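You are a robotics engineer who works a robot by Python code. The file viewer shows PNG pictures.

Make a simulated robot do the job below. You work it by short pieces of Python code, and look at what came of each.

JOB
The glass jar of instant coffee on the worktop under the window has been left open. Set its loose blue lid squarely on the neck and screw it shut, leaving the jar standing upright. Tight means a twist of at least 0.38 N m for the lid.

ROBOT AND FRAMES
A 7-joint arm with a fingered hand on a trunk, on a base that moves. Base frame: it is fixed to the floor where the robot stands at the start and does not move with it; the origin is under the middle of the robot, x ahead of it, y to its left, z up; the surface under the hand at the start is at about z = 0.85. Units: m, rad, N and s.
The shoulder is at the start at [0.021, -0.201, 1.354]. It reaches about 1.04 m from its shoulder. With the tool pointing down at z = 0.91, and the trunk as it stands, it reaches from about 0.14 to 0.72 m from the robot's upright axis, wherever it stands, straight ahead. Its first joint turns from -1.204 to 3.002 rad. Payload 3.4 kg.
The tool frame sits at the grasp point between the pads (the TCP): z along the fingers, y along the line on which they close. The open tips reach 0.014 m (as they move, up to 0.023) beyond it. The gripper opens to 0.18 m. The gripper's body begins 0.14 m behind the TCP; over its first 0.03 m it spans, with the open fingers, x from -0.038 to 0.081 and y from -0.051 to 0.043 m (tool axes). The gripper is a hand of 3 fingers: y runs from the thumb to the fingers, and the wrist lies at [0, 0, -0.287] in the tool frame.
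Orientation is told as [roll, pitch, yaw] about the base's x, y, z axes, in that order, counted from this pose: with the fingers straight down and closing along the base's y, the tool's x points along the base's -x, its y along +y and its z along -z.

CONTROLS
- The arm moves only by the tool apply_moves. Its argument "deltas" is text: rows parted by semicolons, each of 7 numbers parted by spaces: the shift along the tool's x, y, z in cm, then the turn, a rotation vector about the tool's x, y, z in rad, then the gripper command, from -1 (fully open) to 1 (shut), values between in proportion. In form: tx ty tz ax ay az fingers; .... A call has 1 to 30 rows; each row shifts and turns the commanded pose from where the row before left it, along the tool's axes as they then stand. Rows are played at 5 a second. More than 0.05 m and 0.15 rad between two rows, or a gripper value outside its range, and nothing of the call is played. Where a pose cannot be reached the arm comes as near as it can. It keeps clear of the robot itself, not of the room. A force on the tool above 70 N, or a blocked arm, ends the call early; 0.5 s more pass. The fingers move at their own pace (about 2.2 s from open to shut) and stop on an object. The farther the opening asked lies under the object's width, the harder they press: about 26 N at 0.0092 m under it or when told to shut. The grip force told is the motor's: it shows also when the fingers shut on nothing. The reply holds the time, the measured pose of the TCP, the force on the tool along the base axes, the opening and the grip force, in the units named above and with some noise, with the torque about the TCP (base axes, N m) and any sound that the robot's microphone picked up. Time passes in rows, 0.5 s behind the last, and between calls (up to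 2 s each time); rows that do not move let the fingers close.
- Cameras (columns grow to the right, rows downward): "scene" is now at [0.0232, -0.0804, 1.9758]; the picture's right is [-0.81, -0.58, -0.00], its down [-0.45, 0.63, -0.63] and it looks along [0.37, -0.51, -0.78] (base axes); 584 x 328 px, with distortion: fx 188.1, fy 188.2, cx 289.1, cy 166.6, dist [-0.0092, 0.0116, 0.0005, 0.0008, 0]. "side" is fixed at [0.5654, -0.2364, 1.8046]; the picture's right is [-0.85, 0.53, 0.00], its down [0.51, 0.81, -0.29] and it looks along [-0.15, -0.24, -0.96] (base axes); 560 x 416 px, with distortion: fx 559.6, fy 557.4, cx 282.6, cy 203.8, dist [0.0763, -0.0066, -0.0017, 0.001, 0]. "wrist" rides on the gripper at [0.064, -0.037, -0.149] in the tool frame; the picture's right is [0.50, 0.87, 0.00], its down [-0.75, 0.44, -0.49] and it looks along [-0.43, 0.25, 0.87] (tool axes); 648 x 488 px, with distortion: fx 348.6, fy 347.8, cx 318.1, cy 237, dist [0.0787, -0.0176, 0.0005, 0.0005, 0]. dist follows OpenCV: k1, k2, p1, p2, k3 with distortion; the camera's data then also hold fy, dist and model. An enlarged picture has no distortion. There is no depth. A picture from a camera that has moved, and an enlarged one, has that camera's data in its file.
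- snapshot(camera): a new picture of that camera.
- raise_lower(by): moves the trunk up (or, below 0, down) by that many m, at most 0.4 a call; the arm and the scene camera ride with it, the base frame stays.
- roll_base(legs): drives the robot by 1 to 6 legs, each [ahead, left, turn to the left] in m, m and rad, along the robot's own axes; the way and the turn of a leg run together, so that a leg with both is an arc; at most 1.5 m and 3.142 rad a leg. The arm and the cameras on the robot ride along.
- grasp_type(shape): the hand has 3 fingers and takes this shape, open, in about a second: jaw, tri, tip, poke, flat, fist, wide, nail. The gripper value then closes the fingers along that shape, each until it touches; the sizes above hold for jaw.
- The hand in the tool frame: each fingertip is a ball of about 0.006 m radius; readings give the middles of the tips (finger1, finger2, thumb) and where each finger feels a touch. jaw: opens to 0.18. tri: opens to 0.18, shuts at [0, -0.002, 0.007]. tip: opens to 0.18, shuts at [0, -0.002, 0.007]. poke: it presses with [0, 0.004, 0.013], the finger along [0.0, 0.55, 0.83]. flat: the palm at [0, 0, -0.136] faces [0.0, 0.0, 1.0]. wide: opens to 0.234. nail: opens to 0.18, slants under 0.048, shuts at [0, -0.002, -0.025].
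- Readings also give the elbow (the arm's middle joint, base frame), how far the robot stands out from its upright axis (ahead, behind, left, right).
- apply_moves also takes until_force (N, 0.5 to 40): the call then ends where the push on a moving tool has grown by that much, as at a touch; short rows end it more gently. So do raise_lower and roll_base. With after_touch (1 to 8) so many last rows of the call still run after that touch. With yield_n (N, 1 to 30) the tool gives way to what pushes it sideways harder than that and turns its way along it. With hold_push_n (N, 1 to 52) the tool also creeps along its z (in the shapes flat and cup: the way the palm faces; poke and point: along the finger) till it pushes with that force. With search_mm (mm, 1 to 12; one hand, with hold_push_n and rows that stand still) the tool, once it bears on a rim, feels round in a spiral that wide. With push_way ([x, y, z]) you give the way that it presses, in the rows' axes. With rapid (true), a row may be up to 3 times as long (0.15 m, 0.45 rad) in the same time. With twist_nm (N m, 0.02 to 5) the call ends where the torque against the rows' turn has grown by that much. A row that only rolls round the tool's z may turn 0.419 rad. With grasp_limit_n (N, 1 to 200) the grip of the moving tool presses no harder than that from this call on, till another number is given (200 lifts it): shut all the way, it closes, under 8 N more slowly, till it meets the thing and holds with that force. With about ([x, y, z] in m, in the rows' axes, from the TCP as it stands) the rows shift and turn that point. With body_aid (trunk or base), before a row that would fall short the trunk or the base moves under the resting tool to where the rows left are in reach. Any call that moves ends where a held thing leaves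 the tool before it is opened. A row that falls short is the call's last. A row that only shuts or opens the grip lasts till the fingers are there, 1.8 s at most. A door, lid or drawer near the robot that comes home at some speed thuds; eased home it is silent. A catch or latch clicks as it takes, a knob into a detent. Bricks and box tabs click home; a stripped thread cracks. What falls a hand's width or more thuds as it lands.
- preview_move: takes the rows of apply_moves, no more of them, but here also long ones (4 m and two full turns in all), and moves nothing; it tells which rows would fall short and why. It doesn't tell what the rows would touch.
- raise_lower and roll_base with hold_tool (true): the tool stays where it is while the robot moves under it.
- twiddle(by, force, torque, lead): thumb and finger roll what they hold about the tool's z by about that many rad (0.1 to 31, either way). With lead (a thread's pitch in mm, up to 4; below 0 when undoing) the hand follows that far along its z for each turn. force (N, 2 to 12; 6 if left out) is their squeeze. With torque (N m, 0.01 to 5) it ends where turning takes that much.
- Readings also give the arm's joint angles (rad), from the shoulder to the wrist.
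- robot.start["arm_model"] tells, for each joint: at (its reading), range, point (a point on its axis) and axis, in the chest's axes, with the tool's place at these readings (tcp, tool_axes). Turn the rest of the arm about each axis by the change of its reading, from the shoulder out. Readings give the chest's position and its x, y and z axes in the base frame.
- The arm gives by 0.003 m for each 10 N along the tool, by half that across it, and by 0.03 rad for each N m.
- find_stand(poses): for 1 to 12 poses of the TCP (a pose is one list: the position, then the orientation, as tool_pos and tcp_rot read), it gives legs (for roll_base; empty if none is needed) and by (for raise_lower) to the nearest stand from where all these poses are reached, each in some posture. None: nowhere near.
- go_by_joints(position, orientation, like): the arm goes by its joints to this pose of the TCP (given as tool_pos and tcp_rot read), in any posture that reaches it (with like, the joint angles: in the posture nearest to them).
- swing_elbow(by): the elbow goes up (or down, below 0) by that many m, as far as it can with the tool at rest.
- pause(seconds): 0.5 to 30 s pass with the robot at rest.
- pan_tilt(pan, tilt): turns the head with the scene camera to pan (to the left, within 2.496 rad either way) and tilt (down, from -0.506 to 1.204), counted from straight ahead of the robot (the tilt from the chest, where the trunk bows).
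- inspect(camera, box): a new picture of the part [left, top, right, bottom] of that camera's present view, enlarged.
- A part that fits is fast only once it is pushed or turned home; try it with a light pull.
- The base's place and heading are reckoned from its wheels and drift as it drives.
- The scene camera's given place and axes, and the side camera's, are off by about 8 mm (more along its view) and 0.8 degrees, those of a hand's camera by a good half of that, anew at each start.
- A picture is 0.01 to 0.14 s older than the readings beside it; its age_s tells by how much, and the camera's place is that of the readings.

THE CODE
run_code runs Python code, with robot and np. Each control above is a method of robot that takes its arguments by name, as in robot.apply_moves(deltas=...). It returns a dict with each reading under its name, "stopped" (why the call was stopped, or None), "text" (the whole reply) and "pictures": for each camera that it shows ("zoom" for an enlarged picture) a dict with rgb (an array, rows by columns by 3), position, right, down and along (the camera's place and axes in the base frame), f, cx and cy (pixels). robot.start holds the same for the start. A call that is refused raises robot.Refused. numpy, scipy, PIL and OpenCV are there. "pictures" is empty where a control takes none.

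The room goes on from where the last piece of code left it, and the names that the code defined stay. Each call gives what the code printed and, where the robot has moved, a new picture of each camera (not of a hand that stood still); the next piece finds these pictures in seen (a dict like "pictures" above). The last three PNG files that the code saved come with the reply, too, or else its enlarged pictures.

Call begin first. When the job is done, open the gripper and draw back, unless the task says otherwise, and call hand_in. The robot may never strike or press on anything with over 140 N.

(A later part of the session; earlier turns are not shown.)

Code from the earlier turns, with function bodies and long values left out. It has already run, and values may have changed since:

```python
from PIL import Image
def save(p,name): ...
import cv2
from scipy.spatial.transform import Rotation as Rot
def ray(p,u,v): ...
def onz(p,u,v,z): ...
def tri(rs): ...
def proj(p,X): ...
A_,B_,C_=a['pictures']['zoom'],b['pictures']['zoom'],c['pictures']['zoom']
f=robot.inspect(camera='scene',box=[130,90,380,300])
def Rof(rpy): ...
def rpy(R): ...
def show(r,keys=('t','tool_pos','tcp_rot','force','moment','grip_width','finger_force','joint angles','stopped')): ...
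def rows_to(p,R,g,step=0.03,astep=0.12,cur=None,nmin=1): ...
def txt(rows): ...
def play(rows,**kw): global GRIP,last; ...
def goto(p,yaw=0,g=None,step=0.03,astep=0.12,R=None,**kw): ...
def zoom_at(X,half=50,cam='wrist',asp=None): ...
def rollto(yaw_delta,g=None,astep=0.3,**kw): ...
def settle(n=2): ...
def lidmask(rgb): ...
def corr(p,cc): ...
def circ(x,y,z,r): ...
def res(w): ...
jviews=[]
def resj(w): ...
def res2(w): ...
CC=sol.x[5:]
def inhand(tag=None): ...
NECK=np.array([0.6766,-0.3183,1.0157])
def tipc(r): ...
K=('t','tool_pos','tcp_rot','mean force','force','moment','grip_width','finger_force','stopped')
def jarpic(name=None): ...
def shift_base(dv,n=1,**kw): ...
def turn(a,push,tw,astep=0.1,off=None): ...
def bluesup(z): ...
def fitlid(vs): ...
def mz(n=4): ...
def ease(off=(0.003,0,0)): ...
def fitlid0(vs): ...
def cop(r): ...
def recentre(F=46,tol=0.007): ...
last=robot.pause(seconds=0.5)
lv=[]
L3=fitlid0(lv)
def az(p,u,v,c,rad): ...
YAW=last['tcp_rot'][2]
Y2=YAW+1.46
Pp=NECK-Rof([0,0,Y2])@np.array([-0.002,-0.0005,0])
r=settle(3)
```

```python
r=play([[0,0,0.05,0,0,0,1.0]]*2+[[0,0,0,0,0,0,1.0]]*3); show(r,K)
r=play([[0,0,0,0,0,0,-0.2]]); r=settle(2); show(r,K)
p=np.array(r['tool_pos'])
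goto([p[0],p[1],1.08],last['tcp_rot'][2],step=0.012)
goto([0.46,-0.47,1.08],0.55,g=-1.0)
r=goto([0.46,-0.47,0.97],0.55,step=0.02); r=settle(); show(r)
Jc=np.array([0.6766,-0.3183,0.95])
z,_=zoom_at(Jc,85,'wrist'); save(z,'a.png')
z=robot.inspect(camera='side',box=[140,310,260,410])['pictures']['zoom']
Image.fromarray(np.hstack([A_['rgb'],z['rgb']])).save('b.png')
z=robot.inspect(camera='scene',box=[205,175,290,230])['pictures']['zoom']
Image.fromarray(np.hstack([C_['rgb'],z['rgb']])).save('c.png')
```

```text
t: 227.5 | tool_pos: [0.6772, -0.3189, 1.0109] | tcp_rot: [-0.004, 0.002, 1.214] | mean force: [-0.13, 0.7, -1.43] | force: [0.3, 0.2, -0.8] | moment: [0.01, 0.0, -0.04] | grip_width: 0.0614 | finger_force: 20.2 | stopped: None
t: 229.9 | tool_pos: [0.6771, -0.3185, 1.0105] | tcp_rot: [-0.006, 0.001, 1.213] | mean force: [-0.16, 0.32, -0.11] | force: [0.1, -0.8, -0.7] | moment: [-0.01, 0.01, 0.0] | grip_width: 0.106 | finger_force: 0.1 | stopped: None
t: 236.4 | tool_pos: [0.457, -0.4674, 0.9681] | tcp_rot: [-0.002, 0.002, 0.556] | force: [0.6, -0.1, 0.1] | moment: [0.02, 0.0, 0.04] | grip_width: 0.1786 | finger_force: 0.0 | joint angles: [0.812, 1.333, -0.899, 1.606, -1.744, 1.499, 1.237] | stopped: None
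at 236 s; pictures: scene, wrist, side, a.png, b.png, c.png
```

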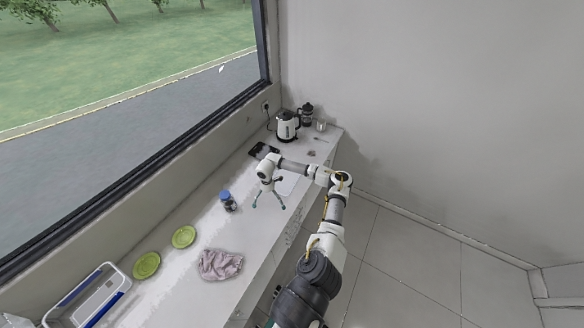

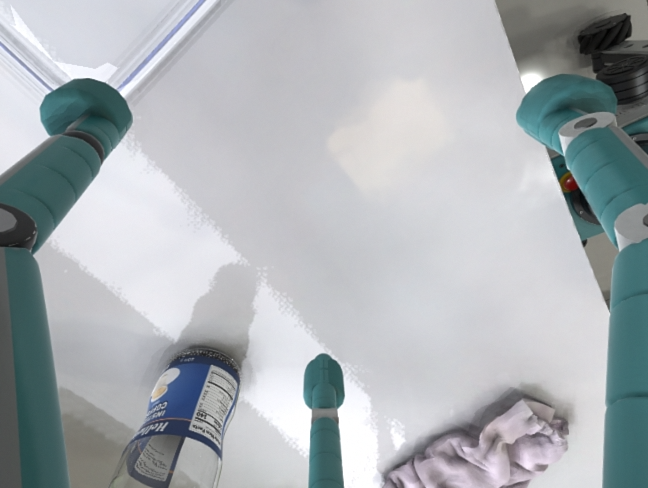

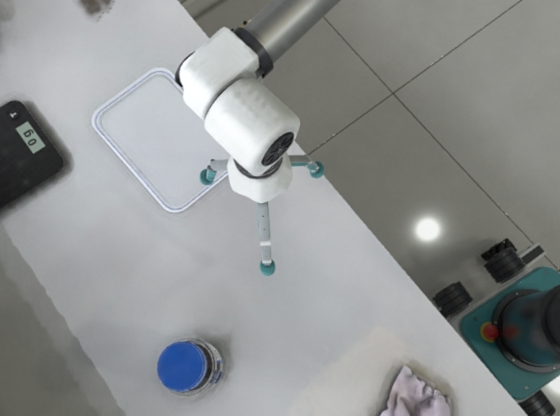

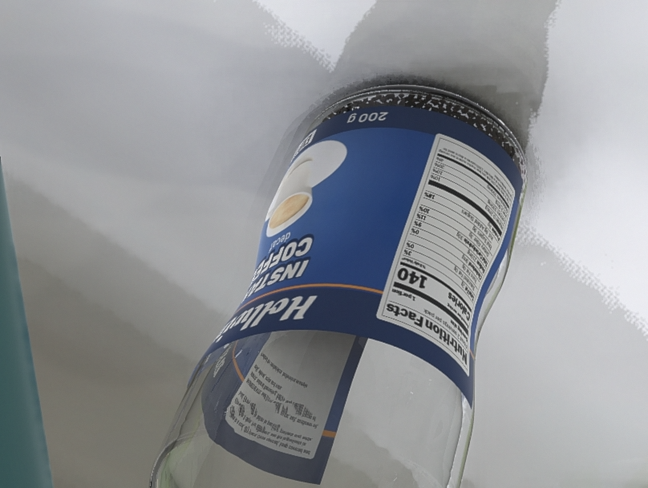

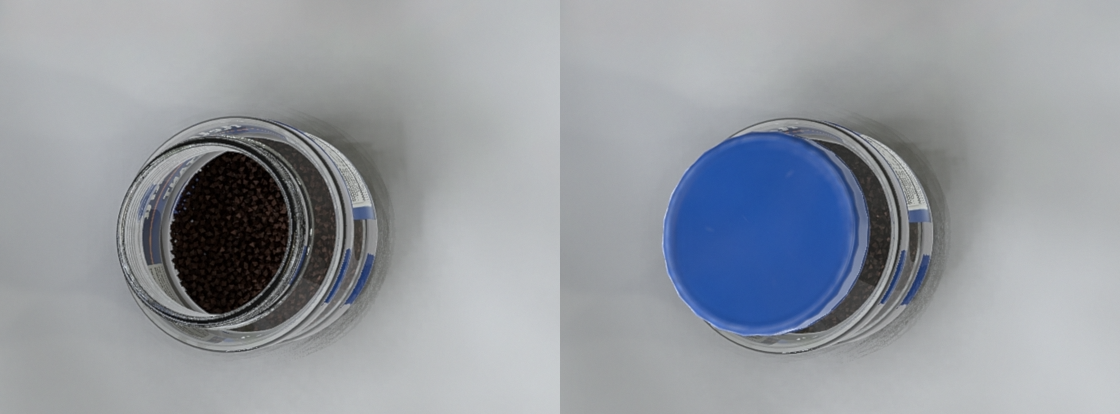

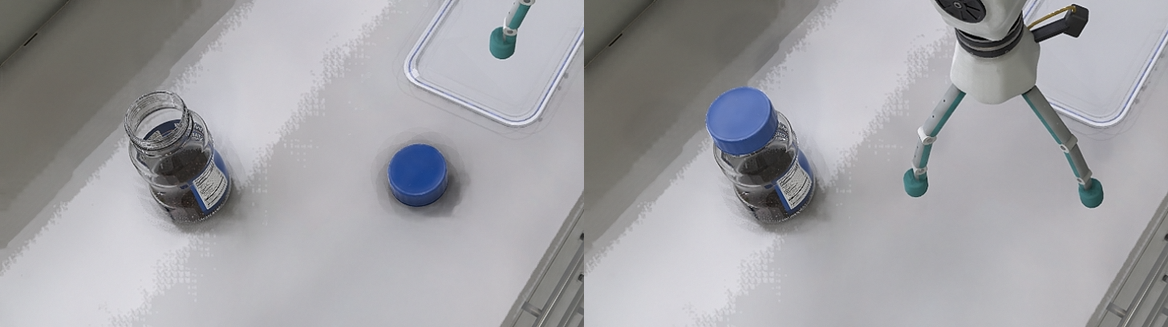

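```python
Rv=Rof([0,0,0.25])@Rot.from_rotvec(np.array([-0.5,-0.866,0])*0.55).as_matrix()
print(robot.preview_move(deltas=txt(rows_to([0.49,-0.47,0.97],Rv,-1)))['text'])
r=goto([0.49,-0.47,0.97],R=Rv,astep=0.08); r=settle(); show(r)
z,_=zoom_at([0.6766,-0.3183,0.985],65,'wrist'); Image.fromarray(z['rgb'][::-1,::-1]).save('a.png')
im=z['rgb'].copy()
for zz in (1.0155,0.9913):
    for u,v in proj(corr(z,CC),circ(0.6766,-0.3183,zz,0.0325)): cv2.circle(im,(int(round(u)),int(round(v))),1,(255,0,0),-1)
Image.fromarray(im[::-1,::-1]).save('b.png')
```

```text
every row is in reach
fingertips at the last pose, as now bent (base frame): [[0.407, -0.437, 0.939], [0.553, -0.412, 1.015], [0.523, -0.557, 0.938]]
t: 239.2 | tool_pos: [0.4905, -0.4708, 0.9718] | tcp_rot: [0.301, -0.473, 0.172] | force: [1.5, -0.2, 0.4] | moment: [-0.01, 0.02, 0.01] | grip_width: 0.1786 | finger_force: 0.1 | joint angles: [0.499, 1.588, -0.96, 1.571, -0.998, 0.771, 0.97] | stopped: None
at 239 s; pictures: scene, wrist, side, a.png, b.png
```

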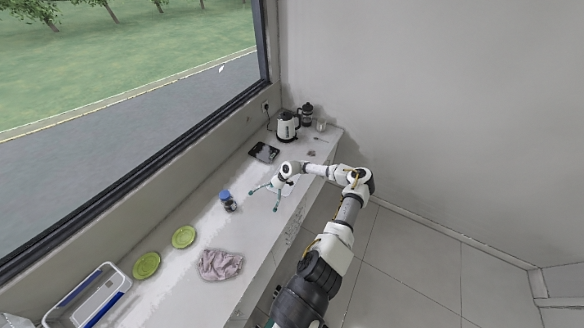

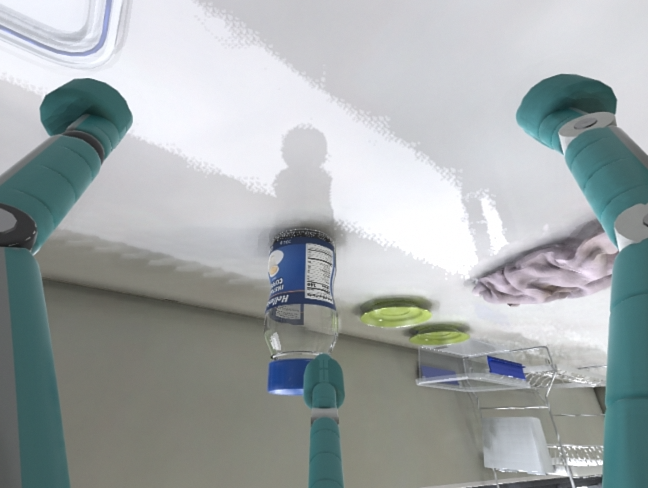

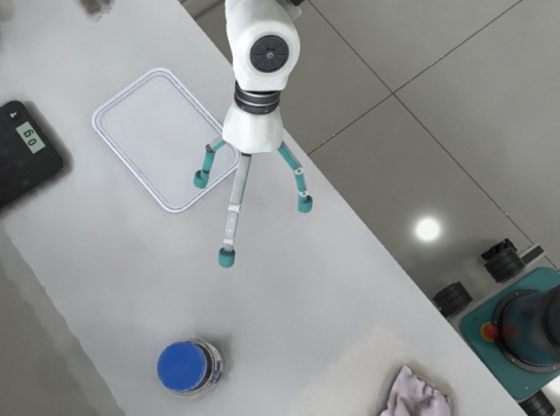

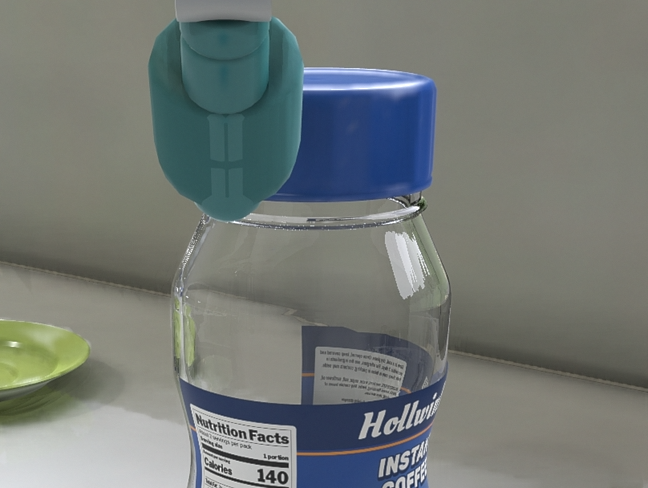

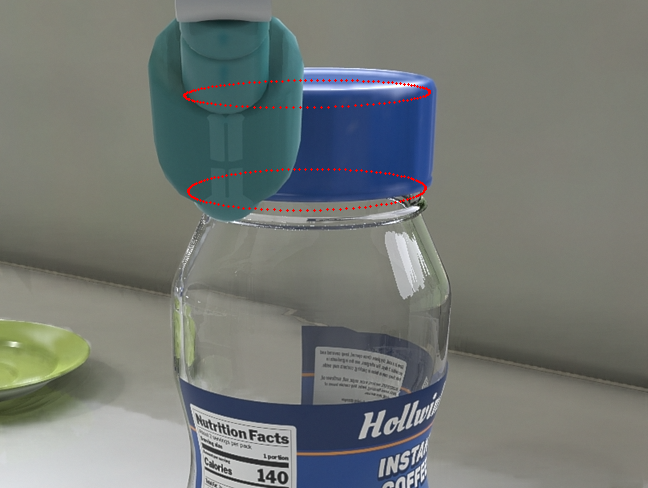

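```python
Rv=Rof([0,0,0.42])@Rot.from_rotvec(np.array([-0.5,-0.866,0])*0.55).as_matrix()
r=goto([0.485,-0.465,0.97],R=Rv,astep=0.08); r=settle()
z,_=zoom_at([0.6766,-0.3183,0.975],75,'wrist'); Image.fromarray(z['rgb'][::-1,::-1]).save('a.png')
r=goto([0.36,-0.54,1.13],0.0,astep=0.08); r=robot.pause(seconds=2); last=r; show(r)
z=robot.inspect(camera='scene',box=[130,90,380,300])['pictures']['zoom']
Image.fromarray(np.hstack([f['pictures']['zoom']['rgb'],z['rgb']])).save('b.png')
```

```text
t: 245.4 | tool_pos: [0.3608, -0.5396, 1.1294] | tcp_rot: [-0.002, -0.001, 0.004] | force: [-0.6, 1.1, 0.3] | moment: [0.0, 0.0, 0.01] | grip_width: 0.1786 | finger_force: 0.1 | joint angles: [0.559, 1.812, -0.583, 1.744, -1.381, 1.518, 1.606] | stopped: None
at 245 s; pictures: scene, wrist, side, a.png, b.png
```

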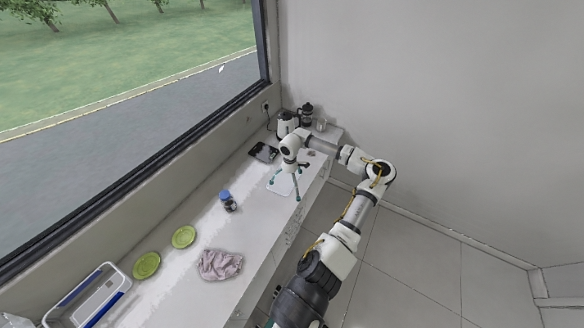

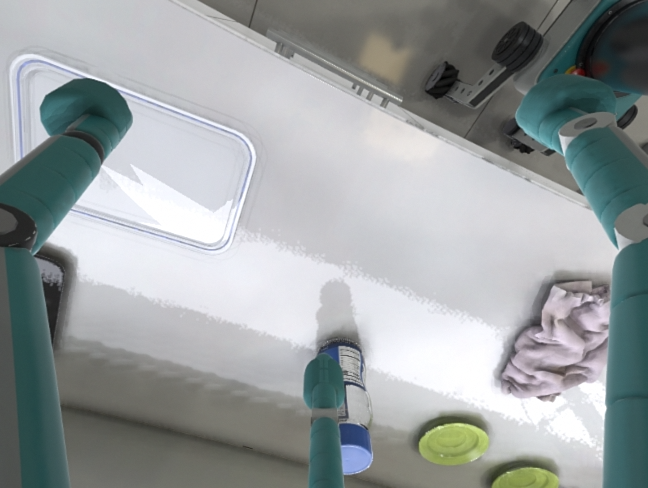

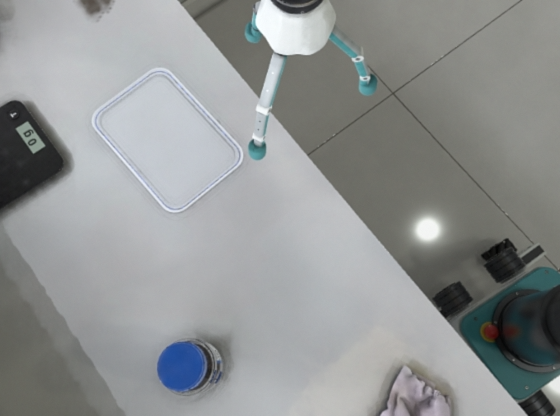

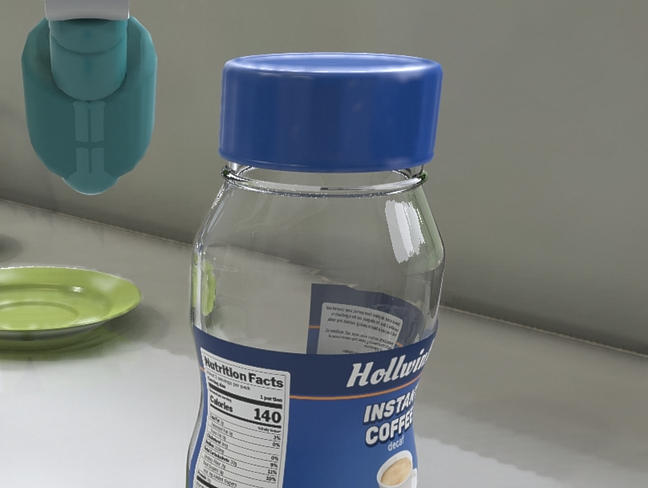

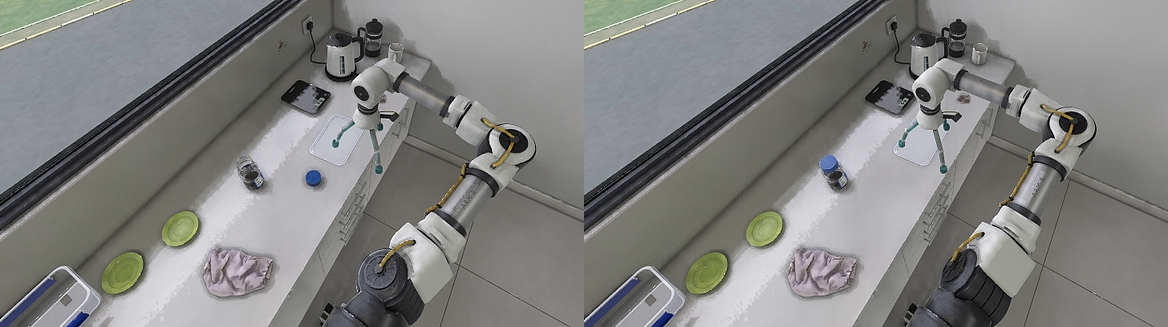

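Request:
hand_in()

```text
Handed in.
```

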